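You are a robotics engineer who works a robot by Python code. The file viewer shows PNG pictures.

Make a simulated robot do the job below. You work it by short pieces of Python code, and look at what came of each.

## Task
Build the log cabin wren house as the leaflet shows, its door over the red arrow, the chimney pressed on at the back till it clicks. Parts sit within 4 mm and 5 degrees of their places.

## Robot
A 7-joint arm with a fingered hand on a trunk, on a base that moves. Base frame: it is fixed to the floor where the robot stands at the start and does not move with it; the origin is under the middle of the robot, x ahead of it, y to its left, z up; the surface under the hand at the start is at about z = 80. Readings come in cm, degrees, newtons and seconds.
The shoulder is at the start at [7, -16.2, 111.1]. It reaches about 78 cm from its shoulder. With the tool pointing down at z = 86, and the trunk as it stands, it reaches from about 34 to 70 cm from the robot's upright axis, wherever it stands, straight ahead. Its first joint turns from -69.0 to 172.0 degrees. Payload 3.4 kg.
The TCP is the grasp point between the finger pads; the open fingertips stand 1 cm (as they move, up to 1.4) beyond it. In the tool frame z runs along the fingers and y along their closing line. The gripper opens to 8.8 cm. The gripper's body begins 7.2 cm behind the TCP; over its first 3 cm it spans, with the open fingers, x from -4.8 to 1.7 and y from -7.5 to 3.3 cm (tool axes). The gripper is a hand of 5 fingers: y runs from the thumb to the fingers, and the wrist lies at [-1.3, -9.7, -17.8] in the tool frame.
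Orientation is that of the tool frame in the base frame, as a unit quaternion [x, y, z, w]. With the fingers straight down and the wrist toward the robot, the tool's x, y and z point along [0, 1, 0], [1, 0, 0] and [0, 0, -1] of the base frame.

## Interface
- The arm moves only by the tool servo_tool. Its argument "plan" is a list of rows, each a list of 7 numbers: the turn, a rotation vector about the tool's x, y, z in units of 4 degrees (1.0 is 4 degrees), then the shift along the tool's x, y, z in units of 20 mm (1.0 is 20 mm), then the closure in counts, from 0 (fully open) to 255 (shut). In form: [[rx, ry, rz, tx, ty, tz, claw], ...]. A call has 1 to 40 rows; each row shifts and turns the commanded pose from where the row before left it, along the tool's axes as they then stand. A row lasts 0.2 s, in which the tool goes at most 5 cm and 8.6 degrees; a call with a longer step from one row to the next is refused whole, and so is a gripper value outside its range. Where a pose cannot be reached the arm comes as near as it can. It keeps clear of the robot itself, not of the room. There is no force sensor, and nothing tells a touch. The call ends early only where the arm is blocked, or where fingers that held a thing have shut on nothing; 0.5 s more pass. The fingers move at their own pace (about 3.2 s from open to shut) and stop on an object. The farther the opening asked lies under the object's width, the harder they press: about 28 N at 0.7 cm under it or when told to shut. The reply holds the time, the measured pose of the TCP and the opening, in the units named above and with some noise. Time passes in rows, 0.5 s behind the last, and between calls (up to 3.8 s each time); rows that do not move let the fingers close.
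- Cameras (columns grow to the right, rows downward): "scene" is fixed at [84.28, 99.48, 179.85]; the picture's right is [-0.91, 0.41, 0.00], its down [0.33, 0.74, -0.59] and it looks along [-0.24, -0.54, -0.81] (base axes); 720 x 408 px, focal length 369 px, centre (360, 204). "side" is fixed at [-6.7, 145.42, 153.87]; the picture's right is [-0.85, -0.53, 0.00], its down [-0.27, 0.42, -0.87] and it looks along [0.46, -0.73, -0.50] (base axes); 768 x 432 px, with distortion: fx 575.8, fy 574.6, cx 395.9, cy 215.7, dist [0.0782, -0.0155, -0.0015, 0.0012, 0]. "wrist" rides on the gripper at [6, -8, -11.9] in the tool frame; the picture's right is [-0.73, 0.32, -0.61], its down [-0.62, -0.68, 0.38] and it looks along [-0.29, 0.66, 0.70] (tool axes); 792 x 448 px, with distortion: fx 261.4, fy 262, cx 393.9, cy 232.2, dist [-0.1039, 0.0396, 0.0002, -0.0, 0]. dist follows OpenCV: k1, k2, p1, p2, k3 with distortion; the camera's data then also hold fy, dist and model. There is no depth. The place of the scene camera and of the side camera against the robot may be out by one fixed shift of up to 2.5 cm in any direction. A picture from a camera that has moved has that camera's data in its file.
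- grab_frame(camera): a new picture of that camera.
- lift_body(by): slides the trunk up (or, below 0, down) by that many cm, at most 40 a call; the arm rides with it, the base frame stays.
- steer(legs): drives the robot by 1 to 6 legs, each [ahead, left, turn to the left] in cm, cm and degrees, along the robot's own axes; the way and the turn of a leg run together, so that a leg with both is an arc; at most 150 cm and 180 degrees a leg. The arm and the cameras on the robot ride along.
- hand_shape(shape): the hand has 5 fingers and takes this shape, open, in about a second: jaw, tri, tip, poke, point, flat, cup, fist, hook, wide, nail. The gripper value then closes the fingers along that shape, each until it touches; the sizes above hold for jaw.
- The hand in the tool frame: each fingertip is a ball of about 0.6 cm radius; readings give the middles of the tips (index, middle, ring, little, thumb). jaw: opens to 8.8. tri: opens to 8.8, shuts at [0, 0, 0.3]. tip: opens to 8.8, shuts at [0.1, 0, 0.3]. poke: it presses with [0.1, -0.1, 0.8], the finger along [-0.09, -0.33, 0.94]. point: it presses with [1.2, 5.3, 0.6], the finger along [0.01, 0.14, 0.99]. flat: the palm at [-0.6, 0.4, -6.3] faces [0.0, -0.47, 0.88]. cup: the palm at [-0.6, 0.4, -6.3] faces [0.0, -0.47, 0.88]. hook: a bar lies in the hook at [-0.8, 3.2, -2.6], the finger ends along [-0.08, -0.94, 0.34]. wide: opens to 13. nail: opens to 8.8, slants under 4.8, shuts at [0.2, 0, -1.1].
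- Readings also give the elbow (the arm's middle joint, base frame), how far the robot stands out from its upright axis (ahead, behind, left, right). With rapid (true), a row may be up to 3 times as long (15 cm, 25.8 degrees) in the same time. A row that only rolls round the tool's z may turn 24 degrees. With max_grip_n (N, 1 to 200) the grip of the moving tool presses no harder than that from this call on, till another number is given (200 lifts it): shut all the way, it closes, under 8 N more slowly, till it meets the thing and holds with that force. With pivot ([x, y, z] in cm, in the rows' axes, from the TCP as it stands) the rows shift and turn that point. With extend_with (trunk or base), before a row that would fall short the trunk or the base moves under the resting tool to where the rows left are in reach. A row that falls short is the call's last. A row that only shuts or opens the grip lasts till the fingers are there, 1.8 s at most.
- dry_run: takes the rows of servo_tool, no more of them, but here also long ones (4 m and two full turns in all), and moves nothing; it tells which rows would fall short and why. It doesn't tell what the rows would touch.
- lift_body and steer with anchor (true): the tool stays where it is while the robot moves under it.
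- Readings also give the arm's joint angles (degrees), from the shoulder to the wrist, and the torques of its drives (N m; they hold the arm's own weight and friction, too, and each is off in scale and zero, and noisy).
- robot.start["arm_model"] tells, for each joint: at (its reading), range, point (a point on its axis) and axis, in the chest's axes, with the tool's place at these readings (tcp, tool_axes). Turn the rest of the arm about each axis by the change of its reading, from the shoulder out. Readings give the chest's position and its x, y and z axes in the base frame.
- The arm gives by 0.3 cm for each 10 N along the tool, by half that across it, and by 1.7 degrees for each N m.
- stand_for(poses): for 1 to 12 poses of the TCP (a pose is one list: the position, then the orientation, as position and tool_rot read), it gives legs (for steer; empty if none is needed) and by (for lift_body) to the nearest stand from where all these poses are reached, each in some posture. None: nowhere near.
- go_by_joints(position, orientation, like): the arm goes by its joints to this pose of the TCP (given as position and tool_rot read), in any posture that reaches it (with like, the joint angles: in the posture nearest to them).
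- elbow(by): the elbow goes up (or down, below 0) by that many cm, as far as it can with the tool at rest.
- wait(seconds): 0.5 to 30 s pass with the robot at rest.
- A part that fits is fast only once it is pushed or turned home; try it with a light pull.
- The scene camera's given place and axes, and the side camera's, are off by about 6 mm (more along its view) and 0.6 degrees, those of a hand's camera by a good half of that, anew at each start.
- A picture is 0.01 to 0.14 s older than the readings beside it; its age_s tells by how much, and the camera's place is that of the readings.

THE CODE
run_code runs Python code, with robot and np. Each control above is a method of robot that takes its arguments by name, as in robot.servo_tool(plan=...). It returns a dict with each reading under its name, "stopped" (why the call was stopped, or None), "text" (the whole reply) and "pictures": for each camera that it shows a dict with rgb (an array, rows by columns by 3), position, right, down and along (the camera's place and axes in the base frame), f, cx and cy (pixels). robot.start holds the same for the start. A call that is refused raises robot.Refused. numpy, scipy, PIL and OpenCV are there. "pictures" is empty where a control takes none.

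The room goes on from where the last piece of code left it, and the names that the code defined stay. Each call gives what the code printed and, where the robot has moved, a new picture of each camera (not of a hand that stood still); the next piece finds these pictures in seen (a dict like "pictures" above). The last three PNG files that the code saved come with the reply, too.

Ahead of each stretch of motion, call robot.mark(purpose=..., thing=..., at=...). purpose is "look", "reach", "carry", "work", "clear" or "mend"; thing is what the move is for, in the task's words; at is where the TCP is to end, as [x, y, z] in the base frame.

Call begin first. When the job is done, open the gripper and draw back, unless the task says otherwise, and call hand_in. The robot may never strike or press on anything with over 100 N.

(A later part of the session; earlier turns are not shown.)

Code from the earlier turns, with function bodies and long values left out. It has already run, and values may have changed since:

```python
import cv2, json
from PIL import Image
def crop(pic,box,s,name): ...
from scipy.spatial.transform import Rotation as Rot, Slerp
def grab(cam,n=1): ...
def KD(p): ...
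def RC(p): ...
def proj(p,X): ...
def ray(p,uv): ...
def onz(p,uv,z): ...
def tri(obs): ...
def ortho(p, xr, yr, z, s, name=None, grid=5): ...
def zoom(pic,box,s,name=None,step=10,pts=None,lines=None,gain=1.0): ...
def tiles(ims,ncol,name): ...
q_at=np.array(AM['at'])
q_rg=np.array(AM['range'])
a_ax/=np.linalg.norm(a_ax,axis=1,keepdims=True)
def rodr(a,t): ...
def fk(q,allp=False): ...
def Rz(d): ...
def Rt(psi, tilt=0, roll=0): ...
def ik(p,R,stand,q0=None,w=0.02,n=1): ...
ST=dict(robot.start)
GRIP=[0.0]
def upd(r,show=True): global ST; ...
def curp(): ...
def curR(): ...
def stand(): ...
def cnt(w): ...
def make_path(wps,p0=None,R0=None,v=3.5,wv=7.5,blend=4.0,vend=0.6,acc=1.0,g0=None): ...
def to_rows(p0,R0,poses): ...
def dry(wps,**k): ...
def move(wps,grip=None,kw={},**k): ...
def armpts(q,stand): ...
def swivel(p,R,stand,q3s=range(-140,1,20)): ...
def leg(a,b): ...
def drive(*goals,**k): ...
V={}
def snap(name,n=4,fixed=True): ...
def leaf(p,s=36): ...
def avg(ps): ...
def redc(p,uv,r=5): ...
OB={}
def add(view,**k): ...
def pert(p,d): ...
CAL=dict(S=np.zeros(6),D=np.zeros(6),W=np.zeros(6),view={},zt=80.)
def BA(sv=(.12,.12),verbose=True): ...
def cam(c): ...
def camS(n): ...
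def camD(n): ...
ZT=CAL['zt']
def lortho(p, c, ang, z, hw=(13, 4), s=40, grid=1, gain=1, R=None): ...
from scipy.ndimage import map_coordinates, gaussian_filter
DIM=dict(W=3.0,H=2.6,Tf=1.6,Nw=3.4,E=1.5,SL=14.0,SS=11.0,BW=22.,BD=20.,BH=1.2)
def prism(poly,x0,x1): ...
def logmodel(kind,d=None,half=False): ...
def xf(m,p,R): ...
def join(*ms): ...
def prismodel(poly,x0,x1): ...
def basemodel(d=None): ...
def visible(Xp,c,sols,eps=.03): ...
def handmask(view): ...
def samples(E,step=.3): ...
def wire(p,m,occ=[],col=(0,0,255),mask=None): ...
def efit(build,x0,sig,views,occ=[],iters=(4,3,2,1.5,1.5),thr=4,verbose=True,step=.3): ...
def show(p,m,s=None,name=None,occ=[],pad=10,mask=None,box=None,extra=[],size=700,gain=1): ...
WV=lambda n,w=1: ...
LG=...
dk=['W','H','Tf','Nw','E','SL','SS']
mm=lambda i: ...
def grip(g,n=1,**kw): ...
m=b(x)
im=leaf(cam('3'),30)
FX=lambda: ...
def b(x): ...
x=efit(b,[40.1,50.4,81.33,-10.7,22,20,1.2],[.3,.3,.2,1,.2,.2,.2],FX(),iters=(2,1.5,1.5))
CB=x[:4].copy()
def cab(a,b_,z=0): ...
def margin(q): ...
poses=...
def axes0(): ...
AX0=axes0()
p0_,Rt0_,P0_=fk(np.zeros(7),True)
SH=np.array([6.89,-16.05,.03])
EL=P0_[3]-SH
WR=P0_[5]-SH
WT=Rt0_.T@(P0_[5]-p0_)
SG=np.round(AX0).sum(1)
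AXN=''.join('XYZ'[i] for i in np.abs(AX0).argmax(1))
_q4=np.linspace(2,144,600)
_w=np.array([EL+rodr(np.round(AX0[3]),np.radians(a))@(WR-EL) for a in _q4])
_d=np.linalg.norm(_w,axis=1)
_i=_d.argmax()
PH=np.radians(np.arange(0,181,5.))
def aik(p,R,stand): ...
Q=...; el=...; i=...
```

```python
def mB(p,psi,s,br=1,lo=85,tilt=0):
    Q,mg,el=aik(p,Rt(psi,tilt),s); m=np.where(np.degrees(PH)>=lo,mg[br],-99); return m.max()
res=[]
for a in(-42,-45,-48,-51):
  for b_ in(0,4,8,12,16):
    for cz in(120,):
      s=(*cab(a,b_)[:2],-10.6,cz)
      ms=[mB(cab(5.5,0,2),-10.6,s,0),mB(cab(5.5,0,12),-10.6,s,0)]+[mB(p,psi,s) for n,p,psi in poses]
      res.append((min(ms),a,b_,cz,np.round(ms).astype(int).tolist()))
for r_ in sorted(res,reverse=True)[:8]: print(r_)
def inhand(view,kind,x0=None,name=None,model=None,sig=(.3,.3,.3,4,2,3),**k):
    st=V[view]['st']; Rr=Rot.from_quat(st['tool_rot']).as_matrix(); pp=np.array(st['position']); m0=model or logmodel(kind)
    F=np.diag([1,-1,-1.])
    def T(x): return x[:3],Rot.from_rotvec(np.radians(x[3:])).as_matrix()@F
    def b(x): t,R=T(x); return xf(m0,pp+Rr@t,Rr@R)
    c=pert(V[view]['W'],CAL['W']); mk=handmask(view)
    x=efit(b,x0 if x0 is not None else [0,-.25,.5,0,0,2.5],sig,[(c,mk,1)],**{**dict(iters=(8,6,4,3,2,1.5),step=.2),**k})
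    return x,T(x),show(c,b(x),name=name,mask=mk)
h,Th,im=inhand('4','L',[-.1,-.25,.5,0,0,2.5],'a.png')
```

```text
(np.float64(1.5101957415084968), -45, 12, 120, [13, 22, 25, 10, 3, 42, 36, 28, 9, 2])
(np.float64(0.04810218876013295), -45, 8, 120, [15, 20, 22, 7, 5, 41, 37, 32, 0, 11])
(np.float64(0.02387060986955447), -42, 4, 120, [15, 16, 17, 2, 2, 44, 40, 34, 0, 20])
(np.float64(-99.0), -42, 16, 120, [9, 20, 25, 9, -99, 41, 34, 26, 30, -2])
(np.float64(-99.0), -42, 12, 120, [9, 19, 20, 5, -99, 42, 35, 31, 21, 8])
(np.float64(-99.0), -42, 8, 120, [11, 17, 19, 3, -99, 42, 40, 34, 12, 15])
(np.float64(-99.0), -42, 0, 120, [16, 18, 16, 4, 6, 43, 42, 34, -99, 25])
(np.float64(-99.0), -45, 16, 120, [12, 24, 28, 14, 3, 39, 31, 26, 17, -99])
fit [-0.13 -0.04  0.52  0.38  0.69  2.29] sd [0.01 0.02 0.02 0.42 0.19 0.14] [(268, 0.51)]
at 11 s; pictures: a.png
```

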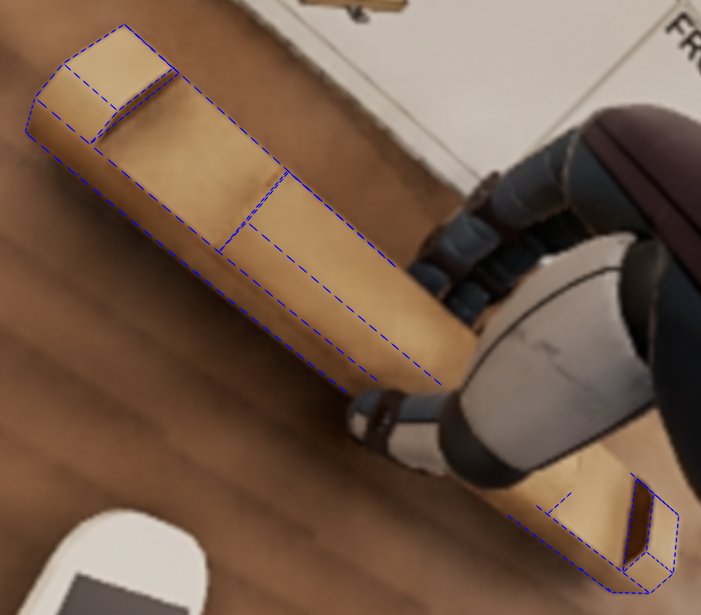

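```python
s=(*cab(-47,18)[:2],-10.6,120); print([mB(cab(5.5,0,2),-10.6,s,0)]+[(n,round(mB(p,psi,s))) for n,p,psi in poses])
C1=s[:3]
def rel(p,psi,frm,to):
    """pose that, held while the base goes frm->to, becomes (p,psi)"""
    q=Rz(frm[2]-to[2])@(np.array(p,float)-[to[0],to[1],0])+[frm[0],frm[1],0]; return q,psi+frm[2]-to[2]
robot.mark(purpose='carry',thing='long log (step 2, back)',at=cab(5.5,0,1.9).tolist())
p,psi=rel(cab(5.5,0,10.5),-10.6+2.3,stand(),C1); print(p,psi)
move([(curp()+[0,0,6],None),(p,Rt(psi))])
snap('5')
h,Th,im=inhand('5','L',h)
if 2<ST['gripper_width']<3:
    drive(C1); snap('6'); h,Th,im=inhand('6','L',h)
```

```text
[np.float64(15.653956543242543), ('back', 31), ('front', 18), ('frontH', 7), ('left', 39), ('right', 26), ('rightH', 22), ('#2', 12), ('#4', -99)]
[ 45.66 -10.88  91.89] -8.100000000000003
t 12.8 stop stopped in row 8: the held thing left the tool; the commanded pose is now the measured one p [45.93, -11.0, 91.84] ypr [-8.03 -0.09 -0.08] w 0.01 q [90.9, 51.7, -113.1, 109.0, -135.9, 53.1, -104.2] base [-2.71, 16.33, -10.4] cz 120.4 elb [17.88, -26.75, 119.56]
time: 12.8
position: [45.93, -11.0, 91.84]
tool_rot: [0.755, 0.656, 0.0, 0.001]
gripper_width: 0.01
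shape: jaw
fingertips: [[0.48, 0.46, 0.43], [-0.87, 0.67, 0.27], [-2.28, 0.74, 0.12], [-3.6, 0.51, -0.98], [0.04, -0.73, 0.25]]
joint angles: [90.9, 51.7, -113.1, 109.0, -135.9, 53.1, -104.2]
joint torques: [11.38, 0.16, 4.55, 0.58, -0.35, -0.01, 0.16]
elbow: [17.88, -26.75, 119.56]
joints allow a turn about the tool's z of: [110.0, -30.0]
trunk travel left (down, up): [-68.8, 25.2]
robot x, y, heading: [-2.71, 16.33, -10.4]
stands out: [57.1, 26.1, 26.1, 46.2]
chest position: [-2.86, 16.27, 120.4]
chest axes: [[0.9838, -0.1794, -0.0008], [0.1794, 0.9838, 0.0018], [0.0005, -0.0019, 1.0]]
stopped in row 8: the held thing left the tool; the commanded pose is now the measured one
fit [-0.01  0.21  0.5  -4.99  0.14  1.93] sd [0.02 0.03 0.04 0.58 0.32 0.22] [(102, 0.64)]
at 13 s; pictures: scene, wrist, side
```

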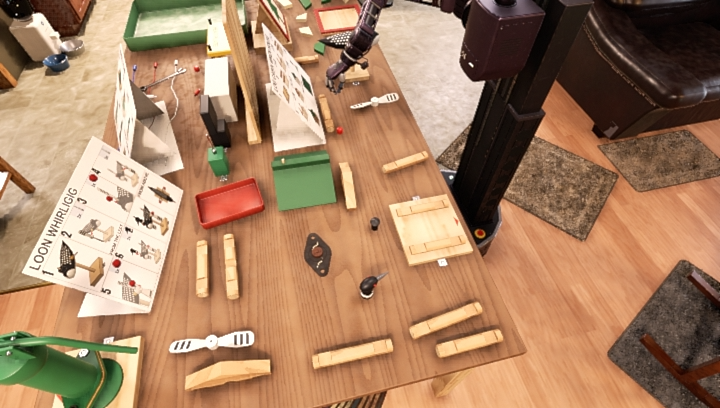

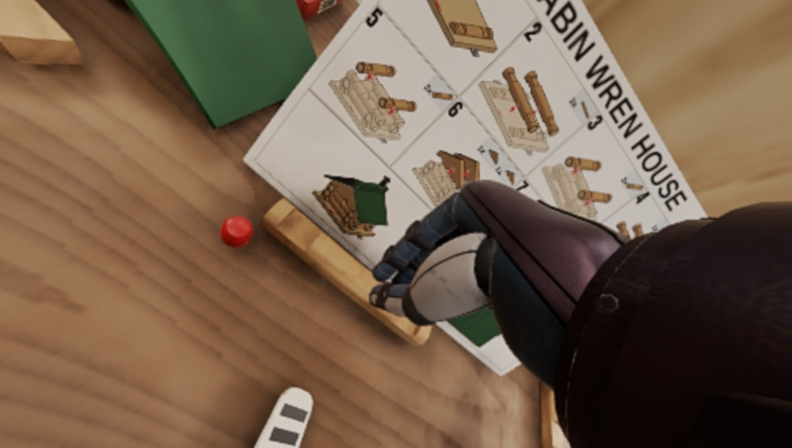

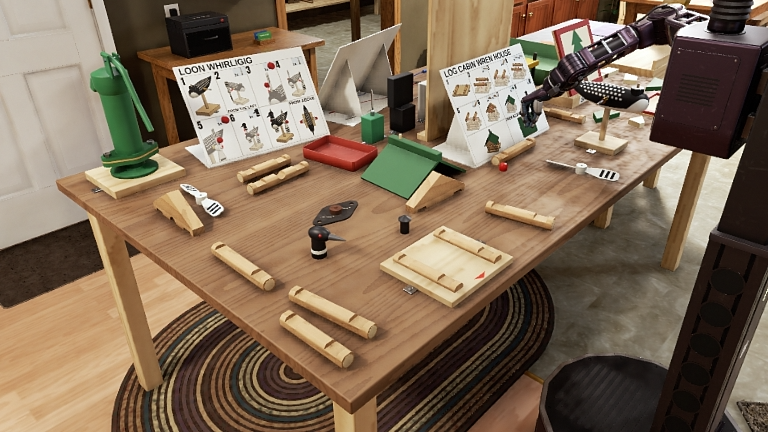

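```python
W5=V['5']['W']=grab('wrist',8)
print(onz(cam('5'),[(274,211),(424,335)],82.4), onz(cam('5'),[(243,158),(501,376)],80.2),onz(cam('5'),[(236.5,231.5)],80.86))
zoom(W5,(210,140,520,390),4,'a.png',step=20)
tiles([zoom(V['5']['D'],(465,120,560,180),8),zoom(V['5']['S'],(300,80,360,150),8)],2,'b.png')
```

```text
[[ 51.73  -3.4   82.4 ]
 [ 47.99 -22.6   82.4 ]] [[ 56.38   1.93  80.2 ]
 [ 48.48 -40.21  80.2 ]] [[49.02 -1.79 80.86]]
at 13 s; pictures: a.png, b.png
```

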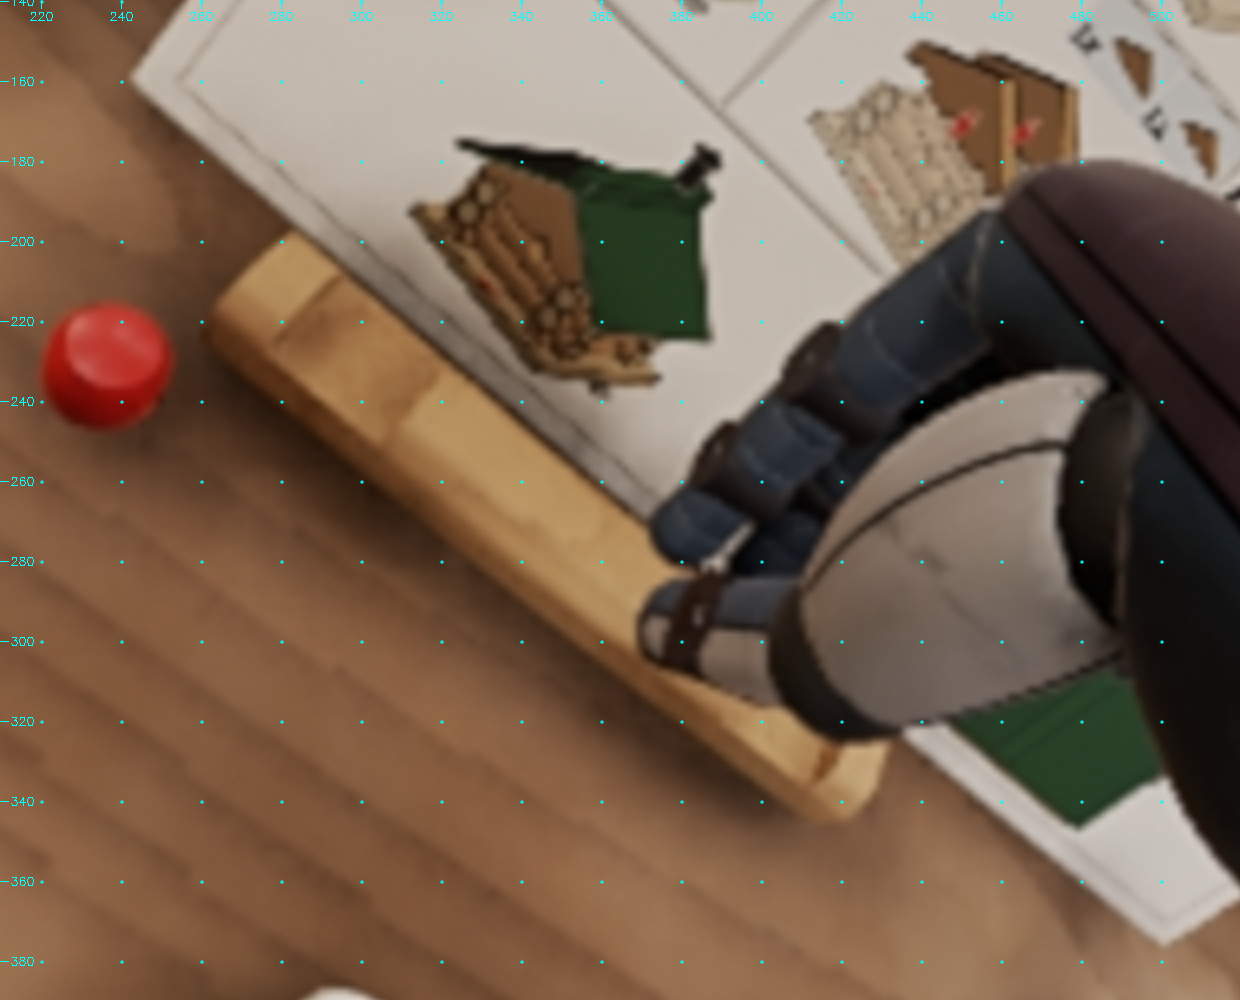

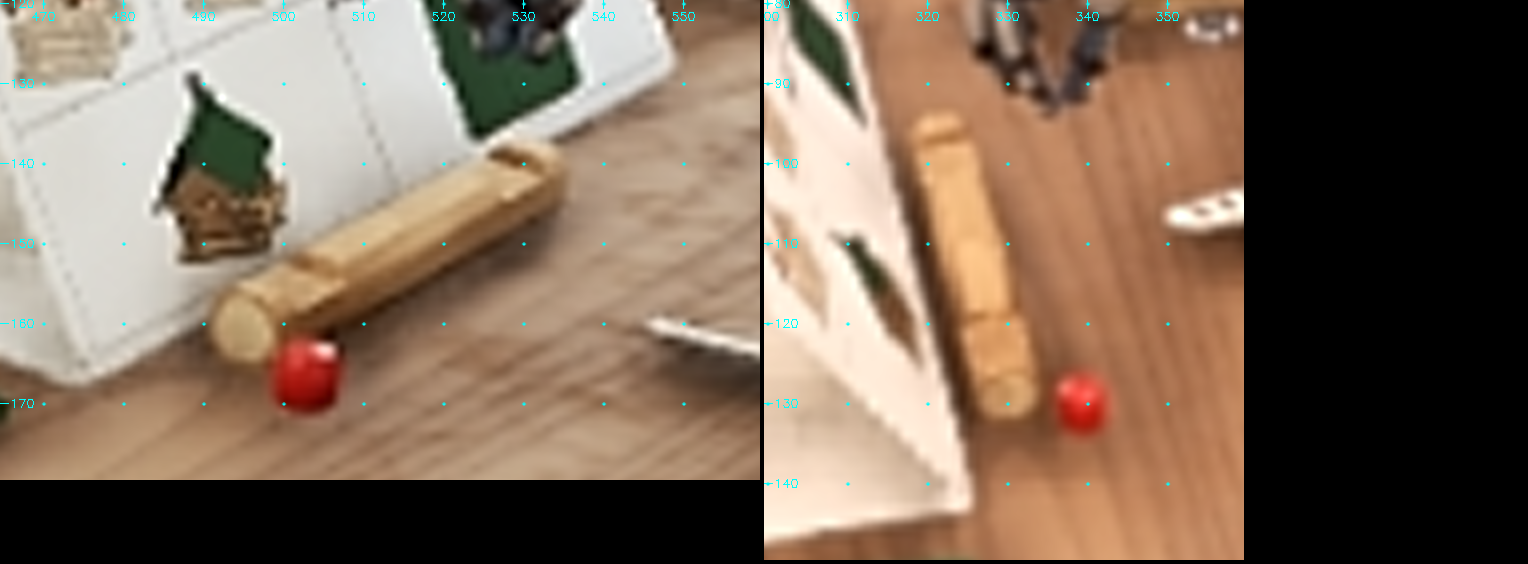

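```python
def corner(p,uv,d1,d2,n=22,skip=4):
    """sub-pixel corner from two edge directions (image points on each edge)"""
    im=gaussian_filter(p['rgb'].astype(float),(.6,.6,0)); Ls=[]; uv=np.array(uv,float)
    for d in(d1,d2):
        t=np.array(d,float)-uv; t/=np.linalg.norm(t); nn=np.array([-t[1],t[0]]); ks=np.arange(skip,n); ss=np.arange(-3.5,3.6,.1)
        Q=uv+ks[:,None,None]*t+ss[None,:,None]*nn
        G=np.stack([map_coordinates(im[...,c],[Q[...,1],Q[...,0]],order=3,mode='nearest') for c in range(3)],-1); g=np.linalg.norm(G[:,10:]-G[:,:-10],axis=-1); o=ss[5:-5][g.argmax(1)]
        a,b=np.polyfit(ks,o,1); Ls.append((uv+b*nn,t+a*nn))
    s=np.linalg.solve(np.c_[Ls[0][1],-Ls[1][1]],Ls[1][0]-Ls[0][0]); return tuple((Ls[0][0]+s[0]*Ls[0][1]).round(2))
Xc=CAL['X']; upv=(Xc['leafTL']-Xc['leafBL'])/30; rv=(Xc['leafBR']-Xc['leafBL'])/42
for v,ns in [('0',['leafBL']),('1',['leafBL','leafBR']),('2',['leafBL','leafBR']),('3',['leafBL']),('5',['leafBL','leafBR'])]:
    for n in ns:
        c=cam(v); a=proj(c,np.array([Xc[n],Xc[n]+upv,Xc[n]+rv*(1 if n=='leafBL' else -1)]))
        uv=corner(c,*a,n=14 if (v,n) in(('2','leafBR'),('3','leafBL')) else 22); print(v,n,a[0],uv); OB[n][v]=uv
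add('5',bead=(236.3,231))
X=BA(); ZT=CAL['zt']
def b(x): return xf(logmodel('L'),x[:3],Rz(x[3])@rodr([1,0,0],np.radians(x[4])))
x=efit(b,[49.9,-13,81.4,79,0],[.4,.4,.15,2,15],[WV('5'),(camS('5'),None,.7),(camD('5'),None,.7)])
nrm=np.cross(rv,[0,0,1]); nrm/=np.linalg.norm(nrm); print('axis to leaflet foot',(X['leafBL']-x[:3])@nrm)
tiles([show(cam('5'),b(x),mask=handmask('5')),show(camD('5'),b(x))],2,'a.png'); x5=x
```

```text
0 leafBL [247.1 311.9] (np.float64(247.14), np.float64(312.76))
1 leafBL [287.   315.53] (np.float64(286.29), np.float64(315.79))
1 leafBR [460.44 421.1 ] (np.float64(460.45), np.float64(422.03))
2 leafBL [171.28 149.94] (np.float64(170.55), np.float64(149.58))
2 leafBR [450.23 356.53] (np.float64(450.2), np.float64(357.22))
3 leafBL [176.77  14.39] (np.float64(174.22), np.float64(13.09))
5 leafBL [241.8  159.39] (np.float64(241.66), np.float64(159.5))
5 leafBR [499.43 375.8 ] (np.float64(500.46), np.float64(376.36))
S rms 0.23 [('chim', [0.1, -1.0])]
D rms 0.30 [('leafBL', [1.2, -0.1])]
0 rms 0.28 []
1 rms 0.28 []
2 rms 0.24 []
3 rms 0.03 []
5 rms 0.13 []
0 W 0 [ 0.3 -0.1]; 0 W 1 [-0.1  0.2]; 0 W 2 [-0.2  0. ]; 0 S 4 [0.1 0.2]; 0 S 0 [0.2 0.1]; 0 D 4 [-0.2 -0.3]; 0 D 0 [ 0.1 -0.8]; 
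S [-0.78  0.73  1.49  0.17 -0.22 -0.3 ] D [-0.36  0.57  0.89  0.13  0.13  0.22] W [ 0.17 -0.03 -0.15  0.02 -0.15  0.06] +- [0.08 0.07 0.19 0.18 0.2  0.18] zt 80.16 +- 0.16
{'0': array([-0.09,  0.02, -0.04, -0.01, -0.04, -0.08]), '1': array([ 0.  , -0.06,  0.04,  0.05, -0.02,  0.04]), '2': array([ 0.11,  0.01, -0.05, -0.02,  0.06, -0.01]), '3': array([ 0.02, -0.  ,  0.02, -0.  ,  0.01,  0.01]), '5': array([-0.04,  0.  , -0.  ,  0.  , -0.03,  0.04])}
fit [ 50.27 -12.93  81.49  78.86  -0.89] sd [0.04 0.01 0.05 0.18 0.8 ] [(143, 0.27), (231, 0.5), (244, 0.25)]
axis to leaflet foot -3.016284427170035
at 13 s; pictures: a.png
```

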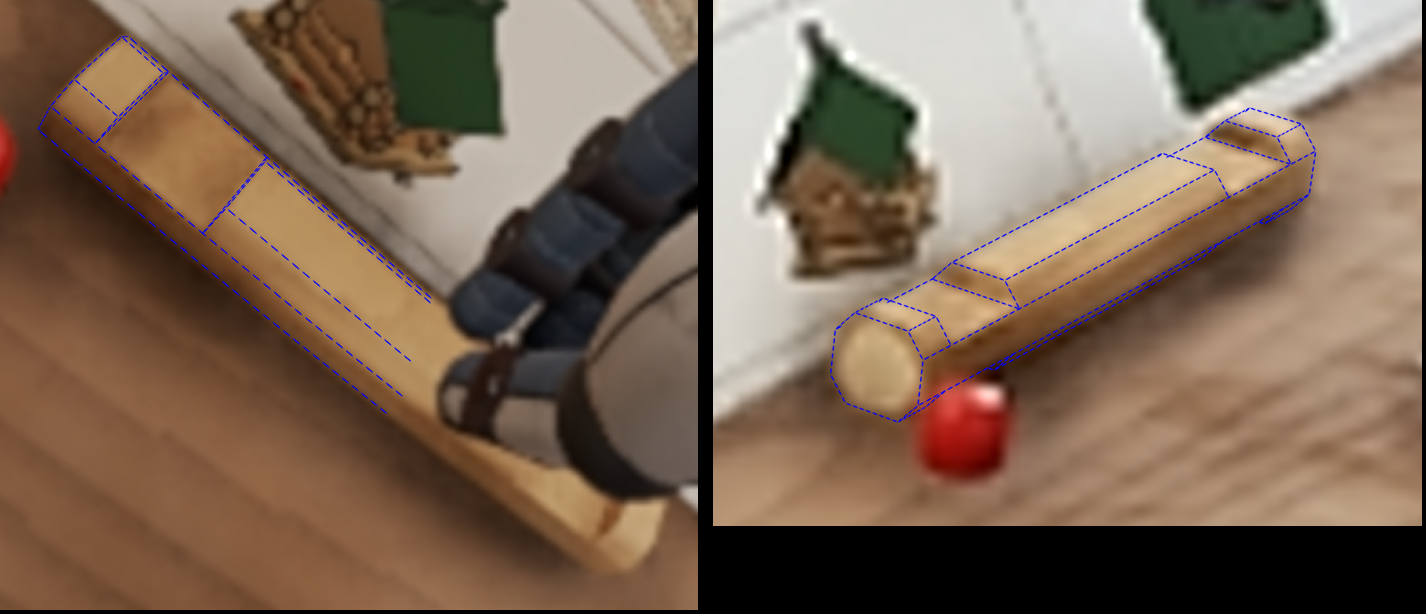

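```python
CMD=[curp(),curR()]
def servo(rows,**kw):
    for i in range(0,len(rows),40):
        rr=rows[i:i+40]; r=upd(robot.servo_tool(plan=rr,**kw)); GRIP[0]=rr[-1][6]
        for w in rr:
            CMD[0]=CMD[0]+CMD[1]@np.array(w[3:6])*2; CMD[1]=CMD[1]@Rot.from_rotvec(np.radians(np.array(w[:3])*4)).as_matrix()
        print('   meas-cmd',curp()-CMD[0],np.degrees(Rot.from_matrix(curR()@CMD[1].T).as_rotvec()),len(rr),'rows')
        if r['stopped']: CMD[:]=[curp(),curR()]; break
    return r
def move(wps,grip=None,kw={},frm='meas',**k):
    if frm=='cmd': k.update(p0=CMD[0],R0=CMD[1])
    rows=to_rows(*make_path(wps,**k))
    if grip is not None:
        for r in rows: r[6]=float(grip)
    return servo(rows,**kw)
robot.mark(purpose='mend',thing='long log (step 2)',at=[50.2,-12.9,81.3])
move([([50.15,-12.9,87],Rt(-11.1)),([50.15,-12.9,84.5],Rt(-11.1))],grip=cnt(4.0),v=2)
snap('7'); print(ST['fingertips'])
x=efit(b,x5,[.4,.4,.3,2,5],[WV('7')])
x=efit(b,x5,[.4,.4,.3,2,5],[WV('7'),WV('5')])
```

```text
t 14.5 stop None p [50.12, -12.93, 84.41] ypr [-11.28   0.09   0.07] w 3.98 q [80.9, 43.6, -112.7, 89.5, -138.9, 43.6, -103.6] base [-2.71, 16.33, -10.4] cz 120.4 elb [21.19, -24.1, 115.52]
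   meas-cmd [-0.03 -0.03 -0.09] [ 0.09  0.07 -0.18] 7 rows
[[0.49, 2.62, 0.35], [-0.92, 2.61, 0.18], [-2.24, 2.69, -0.02], [-3.56, 2.74, -0.99], [-0.01, -2.73, 0.12]]
fit [ 50.15 -12.97  81.43  79.17  -0.6 ] sd [0.01 0.01 0.02 0.07 0.57] [(157, 0.27)]
fit [ 50.27 -12.95  81.44  78.46  -0.66] sd [0.01 0.01 0.02 0.08 0.61] [(140, 0.56), (141, 0.25)]
at 15 s; pictures: scene, wrist, side
```

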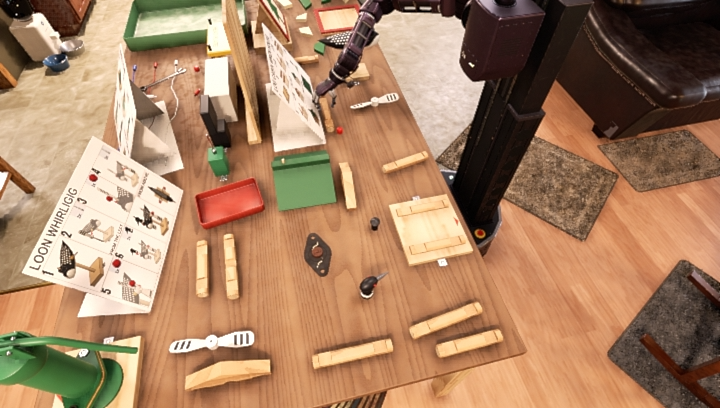

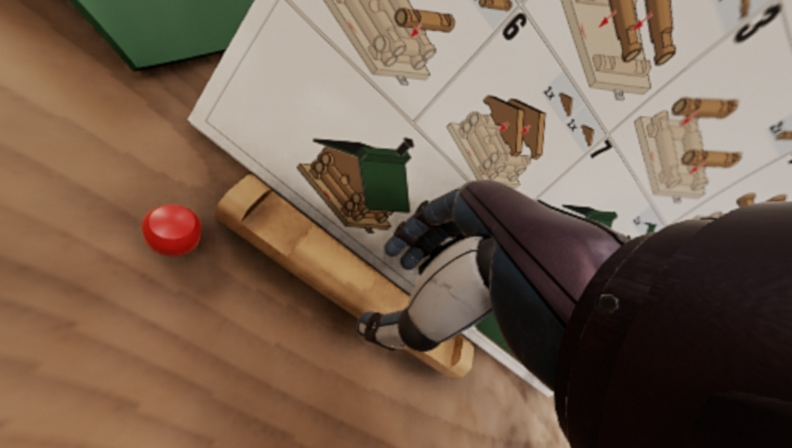

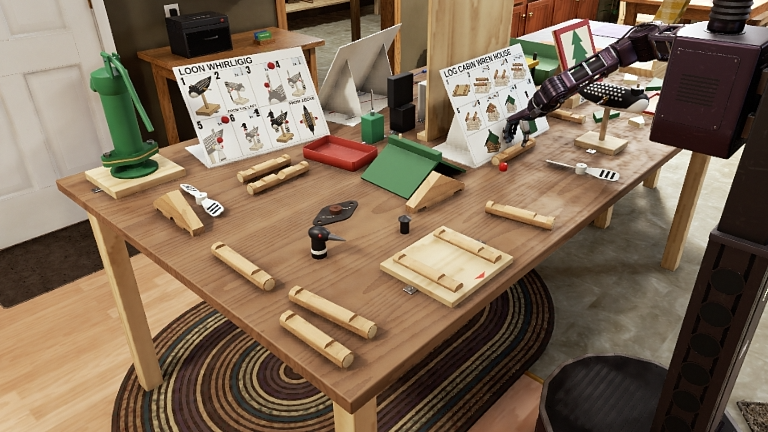

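```python
move([([50.15,-12.9,81.25],Rt(-9.5))],v=1.2)
snap('8',fixed=False)
r=grip(255,max_grip_n=8)
snap('9',fixed=False)
h,Th,im1=inhand('9','L',[-.1,-.1,-.15,0,0,2])
move([(curp()+[0,0,1.5],None)],v=.6)
print(ST['fingertips'])
snap('10',fixed=False)
h,Th,im2=inhand('10','L',h)
tiles([im1,im2],2,'a.png')
```

```text
t 15.8 stop None p [50.25, -12.9, 81.34] ypr [-9.33 -0.22  0.26] w 4.01 q [76.6, 41.8, -112.6, 84.6, -142.3, 38.9, -103.4] base [-2.71, 16.33, -10.4] cz 120.4 elb [20.98, -23.28, 113.5]
   meas-cmd [ 0.07 -0.03  0.  ] [ 0.31 -0.19 -0.02] 4 rows
t 17.4 stop None p [50.38, -12.92, 81.45] ypr [-9.33 -0.15  0.17] w 2.54 q [76.6, 41.7, -112.7, 84.5, -142.1, 38.8, -103.5] base [-2.7, 16.33, -10.4] cz 120.4 elb [20.98, -23.28, 113.5]
[[0.48, 1.83, 0.27], [-1.04, 1.74, 0.32], [-2.3, 1.61, -0.04], [-3.61, 1.35, -1.02], [0.11, -2.05, 0.21]]
fit [-0.09 -0.24 -0.03 -0.37  0.11  5.54] sd [0.01 0.01 0.02 0.42 0.16 0.12] [(258, 0.56)]
t 18.3 stop None p [50.25, -12.8, 82.48] ypr [-9.33 -0.15  0.17] w 2.56 q [78.3, 42.6, -112.6, 86.6, -140.8, 40.4, -104.2] base [-2.71, 16.33, -10.4] cz 120.4 elb [21.0, -23.66, 114.2]
   meas-cmd [ 0.06  0.07 -0.36] [ 0.24 -0.1  -0.02] 3 rows
[[0.48, 1.83, 0.27], [-1.04, 1.74, 0.32], [-2.3, 1.61, -0.04], [-3.61, 1.35, -1.02], [0.05, -2.08, 0.25]]
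fit [ 0.01 -0.16 -0.39 -0.05  0.66  5.01] sd [0.01 0.01 0.02 0.47 0.15 0.11] [(261, 0.52)]
at 18 s; pictures: scene, wrist, side, a.png
```

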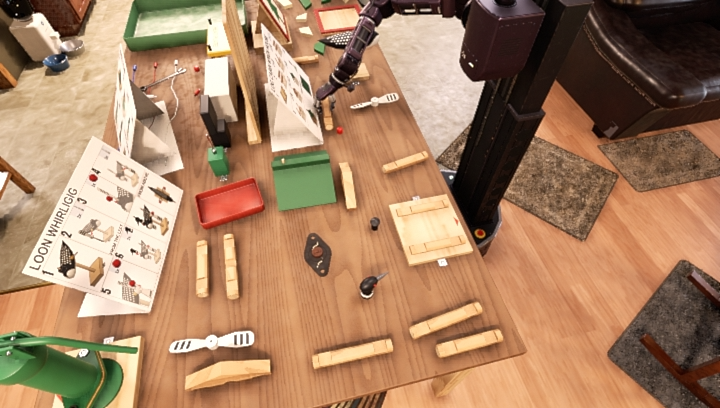

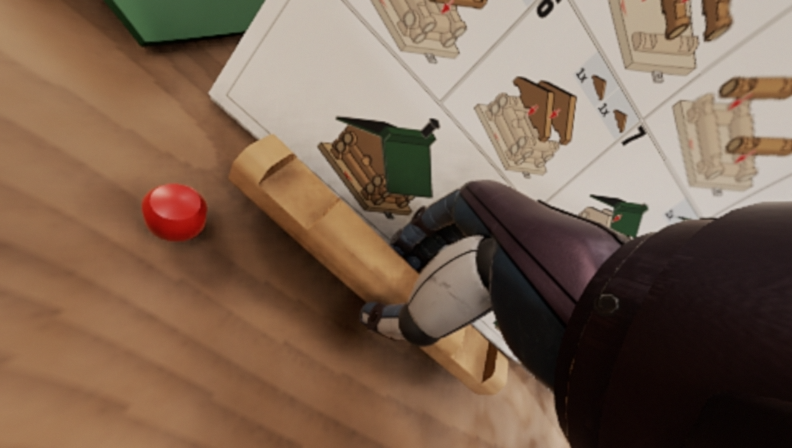

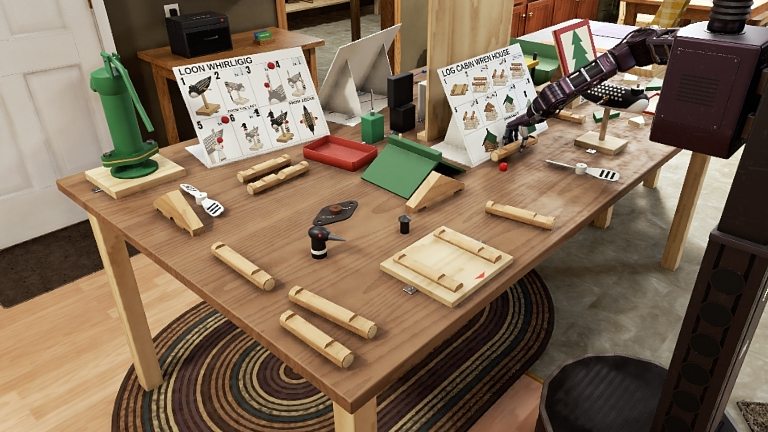

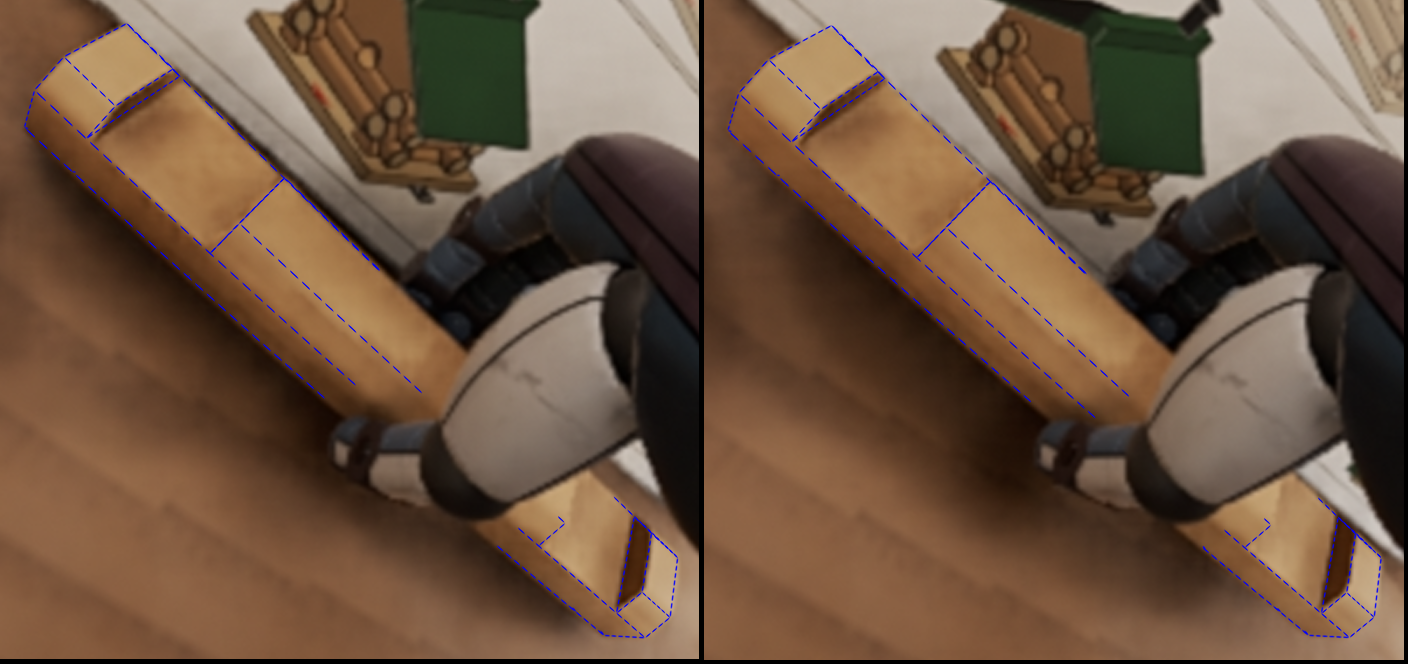

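```python
snap('11',fixed=False); h,Th,im1=inhand('11','L',h)
robot.mark(purpose='carry',thing='long log (step 2, back)',at=cab(5.5,0,1.2).tolist())
p,psi=rel(cab(5.5,0,7),-10.6+5,stand(),C1); print(p,psi)
move([(curp()+[-.3,0,2.5],None),(p,Rt(psi))],v=1.5,acc=.5)
print(ST['fingertips'])
snap('12',fixed=False); h,Th,im2=inhand('12','L',h)
```

```text
fit [ 0.01 -0.16 -0.39 -0.03  0.64  5.02] sd [0.01 0.01 0.02 0.47 0.15 0.11] [(263, 0.52)]
[ 45.66 -10.88  88.39] -5.4
t 20.3 stop None p [45.7, -10.92, 88.66] ypr [-5.27  0.23 -0.25] w 2.34 q [86.6, 51.1, -113.8, 106.5, -139.9, 48.9, -104.7] base [-2.71, 16.33, -10.4] cz 120.23 elb [17.85, -26.98, 117.8]
   meas-cmd [ 0.09  0.01 -0.09] [0.01 0.15 0.12] 8 rows
[[0.5, 1.81, 0.31], [-1.04, 1.74, 0.32], [-2.3, 1.61, -0.04], [-3.61, 1.35, -1.02], [-0.04, -2.11, 0.31]]
fit [-0.11 -0.21 -0.08 -1.1   0.24  4.28] sd [0.01 0.01 0.02 0.44 0.13 0.1 ] [(248, 0.47)]
at 20 s; pictures: scene, wrist, side
```

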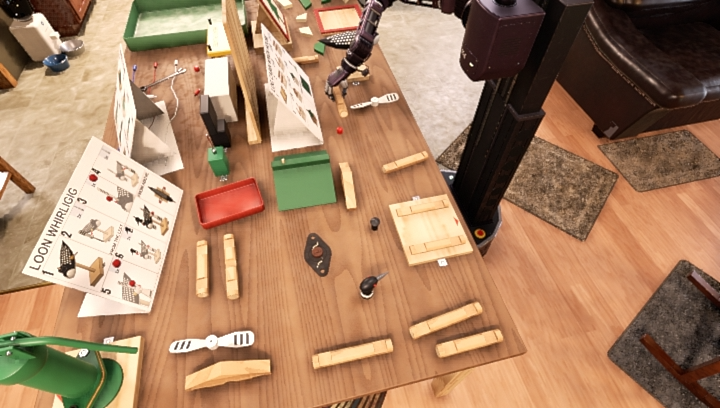

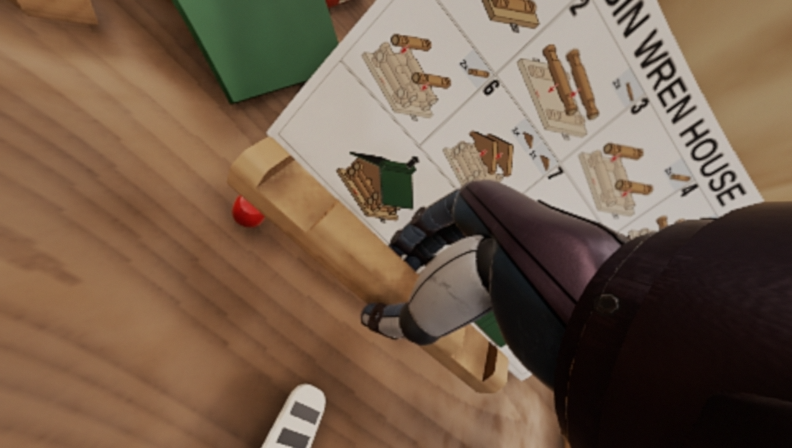

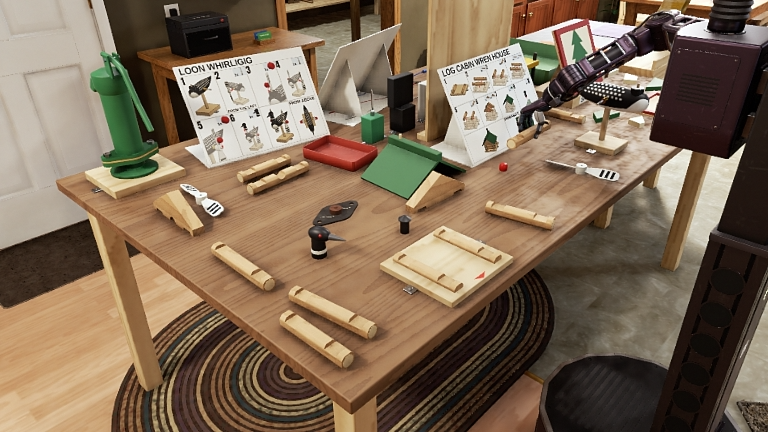

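```python
print('leaflet corner',onz(cam('12'),(266,133),80.25),X['leafBL'])
def drive(*goals,**k):
    a=ST['robot x, y, heading']; legs=[]
    for g in goals: legs.append(leg(a,g)); a=g
    print('legs',np.round(legs,1).tolist())
    r=upd(robot.steer(legs=legs,**k)); CMD[:]=[curp(),curR()]; return r
drive(C1); print(ST['fingertips'])
snap('13'); h,Th,im=inhand('13','L',h)
bm=lambda x:xf(basemodel(),x[:3],Rz(x[3]))
show(cam('13'),bm(CB),name='a.png',mask=handmask('13'),size=1100);
```

```text
leaflet corner [[56.95  1.8  80.25]] [56.11  1.96 80.23]
legs [[-11.1, 59.5, -0.2]]
t 23.9 stop None p [45.32, 48.33, 88.6] ypr [-6.16  0.4  -0.1 ] w 2.34 q [86.7, 51.2, -113.8, 106.4, -139.8, 48.8, -104.8] base [-3.23, 76.6, -11.3] cz 120.18 elb [17.29, 33.13, 117.97]
[[0.5, 1.81, 0.31], [-1.04, 1.74, 0.32], [-2.3, 1.61, -0.04], [-3.61, 1.35, -1.02], [-0.04, -2.11, 0.31]]
fit [-0.23 -0.21 -0.1  -0.49  0.34  4.29] sd [0.01 0.01 0.01 0.44 0.12 0.1 ] [(262, 0.51)]
at 24 s; pictures: scene, wrist, side, a.png
```

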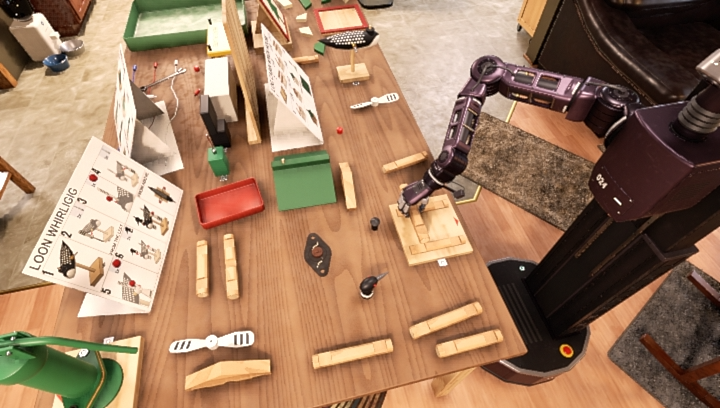

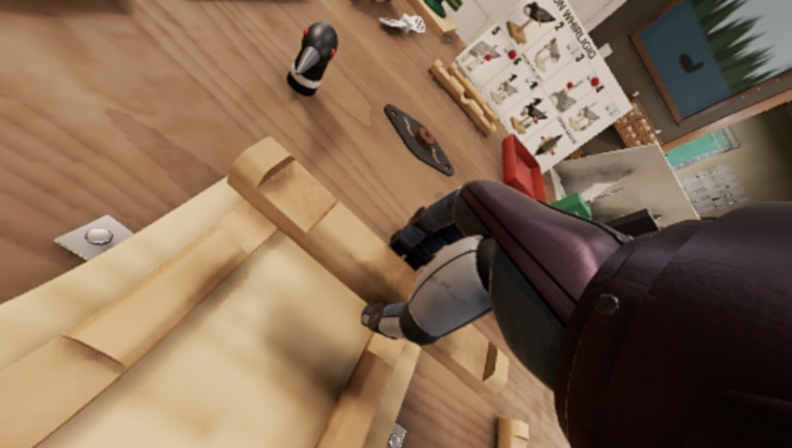

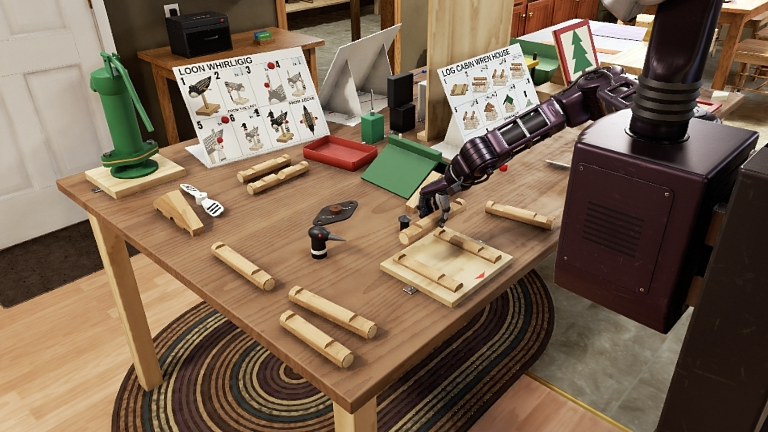

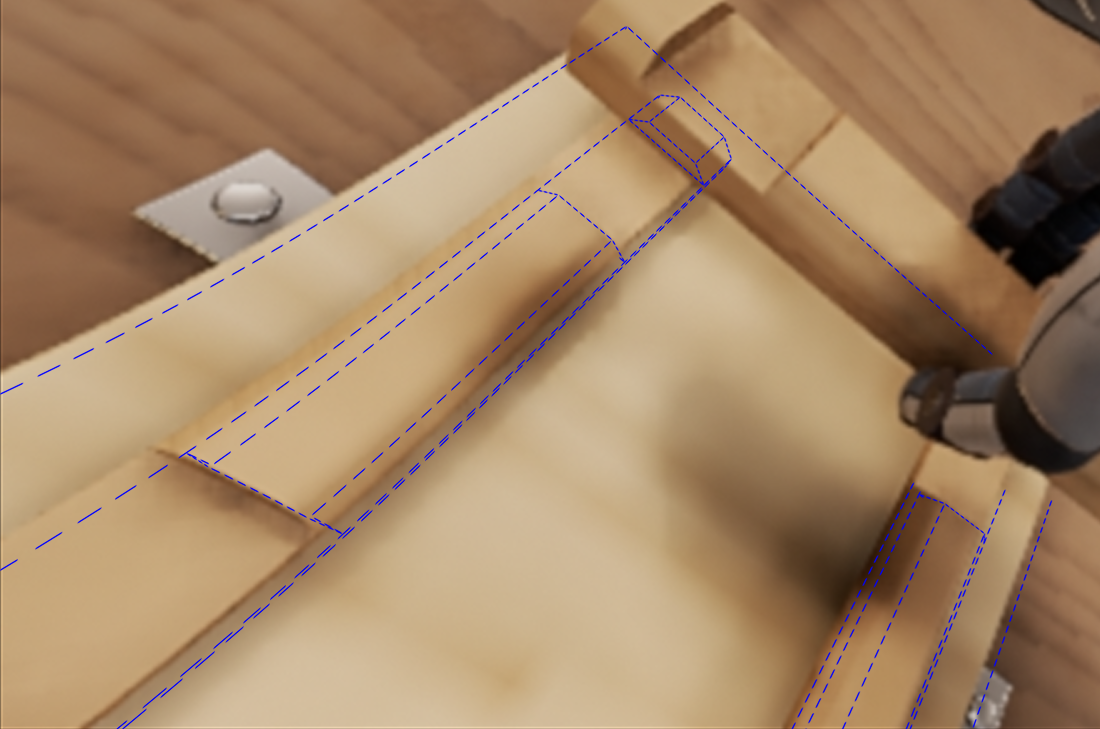

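```python
def P6(x): return np.array(x[:3]),Rz(x[3])@Rot.from_rotvec(np.radians([x[4],x[5],0])).as_matrix()
def to6(p,R):
    yaw=np.degrees(np.arctan2(R[1,0],R[0,0])); rv=np.degrees(Rot.from_matrix(Rz(-yaw)@R).as_rotvec()); return np.r_[p,yaw,rv[:2]]
def toolpose(view): st=V[view]['st']; return np.array(st['position']),Rot.from_quat(st['tool_rot']).as_matrix()
def held(view,Th): p,R=toolpose(view); return p+R@Th[0],R@Th[1]
def relto(a,b):
    (pa,Ra),(pb,Rb)=a,b; return to6(Rb.T@(pa-pb),Rb.T@Ra)
def solmask(p,sols,grow=4,base=None):
    m=np.zeros(p['rgb'].shape[:2],np.uint8)
    for s in sols:
        ss=np.concatenate([s]+[(s+np.roll(s,len(s)//2,0))/2]); uv=proj(p,ss)
        if np.abs(uv).max()<3000: cv2.fillConvexPoly(m,cv2.convexHull(uv.round().astype(np.int32)),1)
    m=cv2.dilate(m,np.ones((2*grow+1,)*2,np.uint8)); return m if base is None else m|base
def robmask(p,view):
    pp,R=toolpose(view); st=V[view]['st']; m=np.zeros(p['rgb'].shape[:2],np.uint8); T=np.array(st['fingertips'])
    caps=[(t,t+[0,1.3,-3.5],.9) for t in T[:4]]+[(t+[0,1.3,-3.5],[t[0],1,-8],1.1) for t in T[:4]]+[(T[4],T[4]+[0,-1.5,-3],1.1),(T[4]+[0,-1.5,-3],[0,-3,-9],1.6),([-1.3,0,-8],[-1.3,-5,-12],4),([-1.3,-5,-12],WT,4.6),([6,-8,-12],[6,-9,-13],2.6)]
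    caps=[(pp+R@np.array(a),pp+R@np.array(b),r) for a,b,r in caps]+[(pp+R@WT,np.array(st['elbow']),5)]
    for a,b,r in caps:
        u=proj(p,np.array([a,b]))
        if np.abs(u).max()<5000: cv2.line(m,tuple(u[0].astype(int).tolist()),tuple(u[1].astype(int).tolist()),1,int(2*r*p['f']/((a-p['position'])@p['along'])+3))
    return m
def FV(n,w=1): return [(camS(n),robmask(camS(n),n),w),(camD(n),robmask(camD(n),n),w)]
CB6=np.r_[CB,0,0]
lm=logmodel('L'); hm=xf(lm,*held('13',Th)); c=cam('13'); mk=solmask(c,hm[1],4,handmask('13'))
bw=efit(lambda x:xf(basemodel(),*P6(x)),CB6+[.08,.42,0,0,0,0],[.4,.4,.3,1,.3,.3],[(c,mk,1)],iters=(8,6,4,3,2,2))
print('wrist: log in base',relto(held('13',Th),P6(bw)))
lf=efit(lambda x:xf(lm,*P6(x)),to6(*held('13',Th))+np.r_[CB[:3]-bw[:3],0,0,0],[.4,.4,.4,2,2,2],FV('13'),iters=(2,2,1.5,1.5))
print('fixed: log in base',relto(P6(lf),P6(CB6)))
tiles([show(c,xf(basemodel(),*P6(bw)),mask=mk),show(camD('13'),join(xf(lm,*P6(lf)),bm(CB))),show(camS('13'),join(xf(lm,*P6(lf)),bm(CB)),size=600)],2,'a.png')
print(onz(cam('13'),[(446.5,166.5)],80.13),X['hole'],proj(c,np.array([X[k] for k in('r1','r2','r3','r4')])),[redc(c,u,4) for u in proj(c,np.array([X[k] for k in('r1','r2','r3','r4')]))])
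```

```text
fit [ 40.13  50.82  81.35 -10.54  -0.31   0.1 ] sd [0.01 0.01 0.02 0.08 0.13 0.23] [(192, 0.75)]
wrist: log in base [ 5.35 -1.78  7.36 90.1  -0.18 -0.54]
fit [45.06 47.8  88.55 79.27  0.7  -0.37] sd [0.05 0.08 0.06 0.4  1.5  0.38] [(113, 0.49), (125, 0.26)]
fixed: log in base [ 5.39 -1.7   7.16 89.91  0.7  -0.37]
[[74.72 39.   80.13]] [74.4  38.82 80.22] [[594.43  82.46]
 [512.1   55.63]
 [488.13  58.17]
 [569.48  85.8 ]] [(np.float64(594.48), np.float64(81.5)), (np.float64(511.79), np.float64(54.13)), (np.float64(487.62), np.float64(56.99)), (np.float64(569.37), np.float64(84.91))]
at 24 s; pictures: a.png
```

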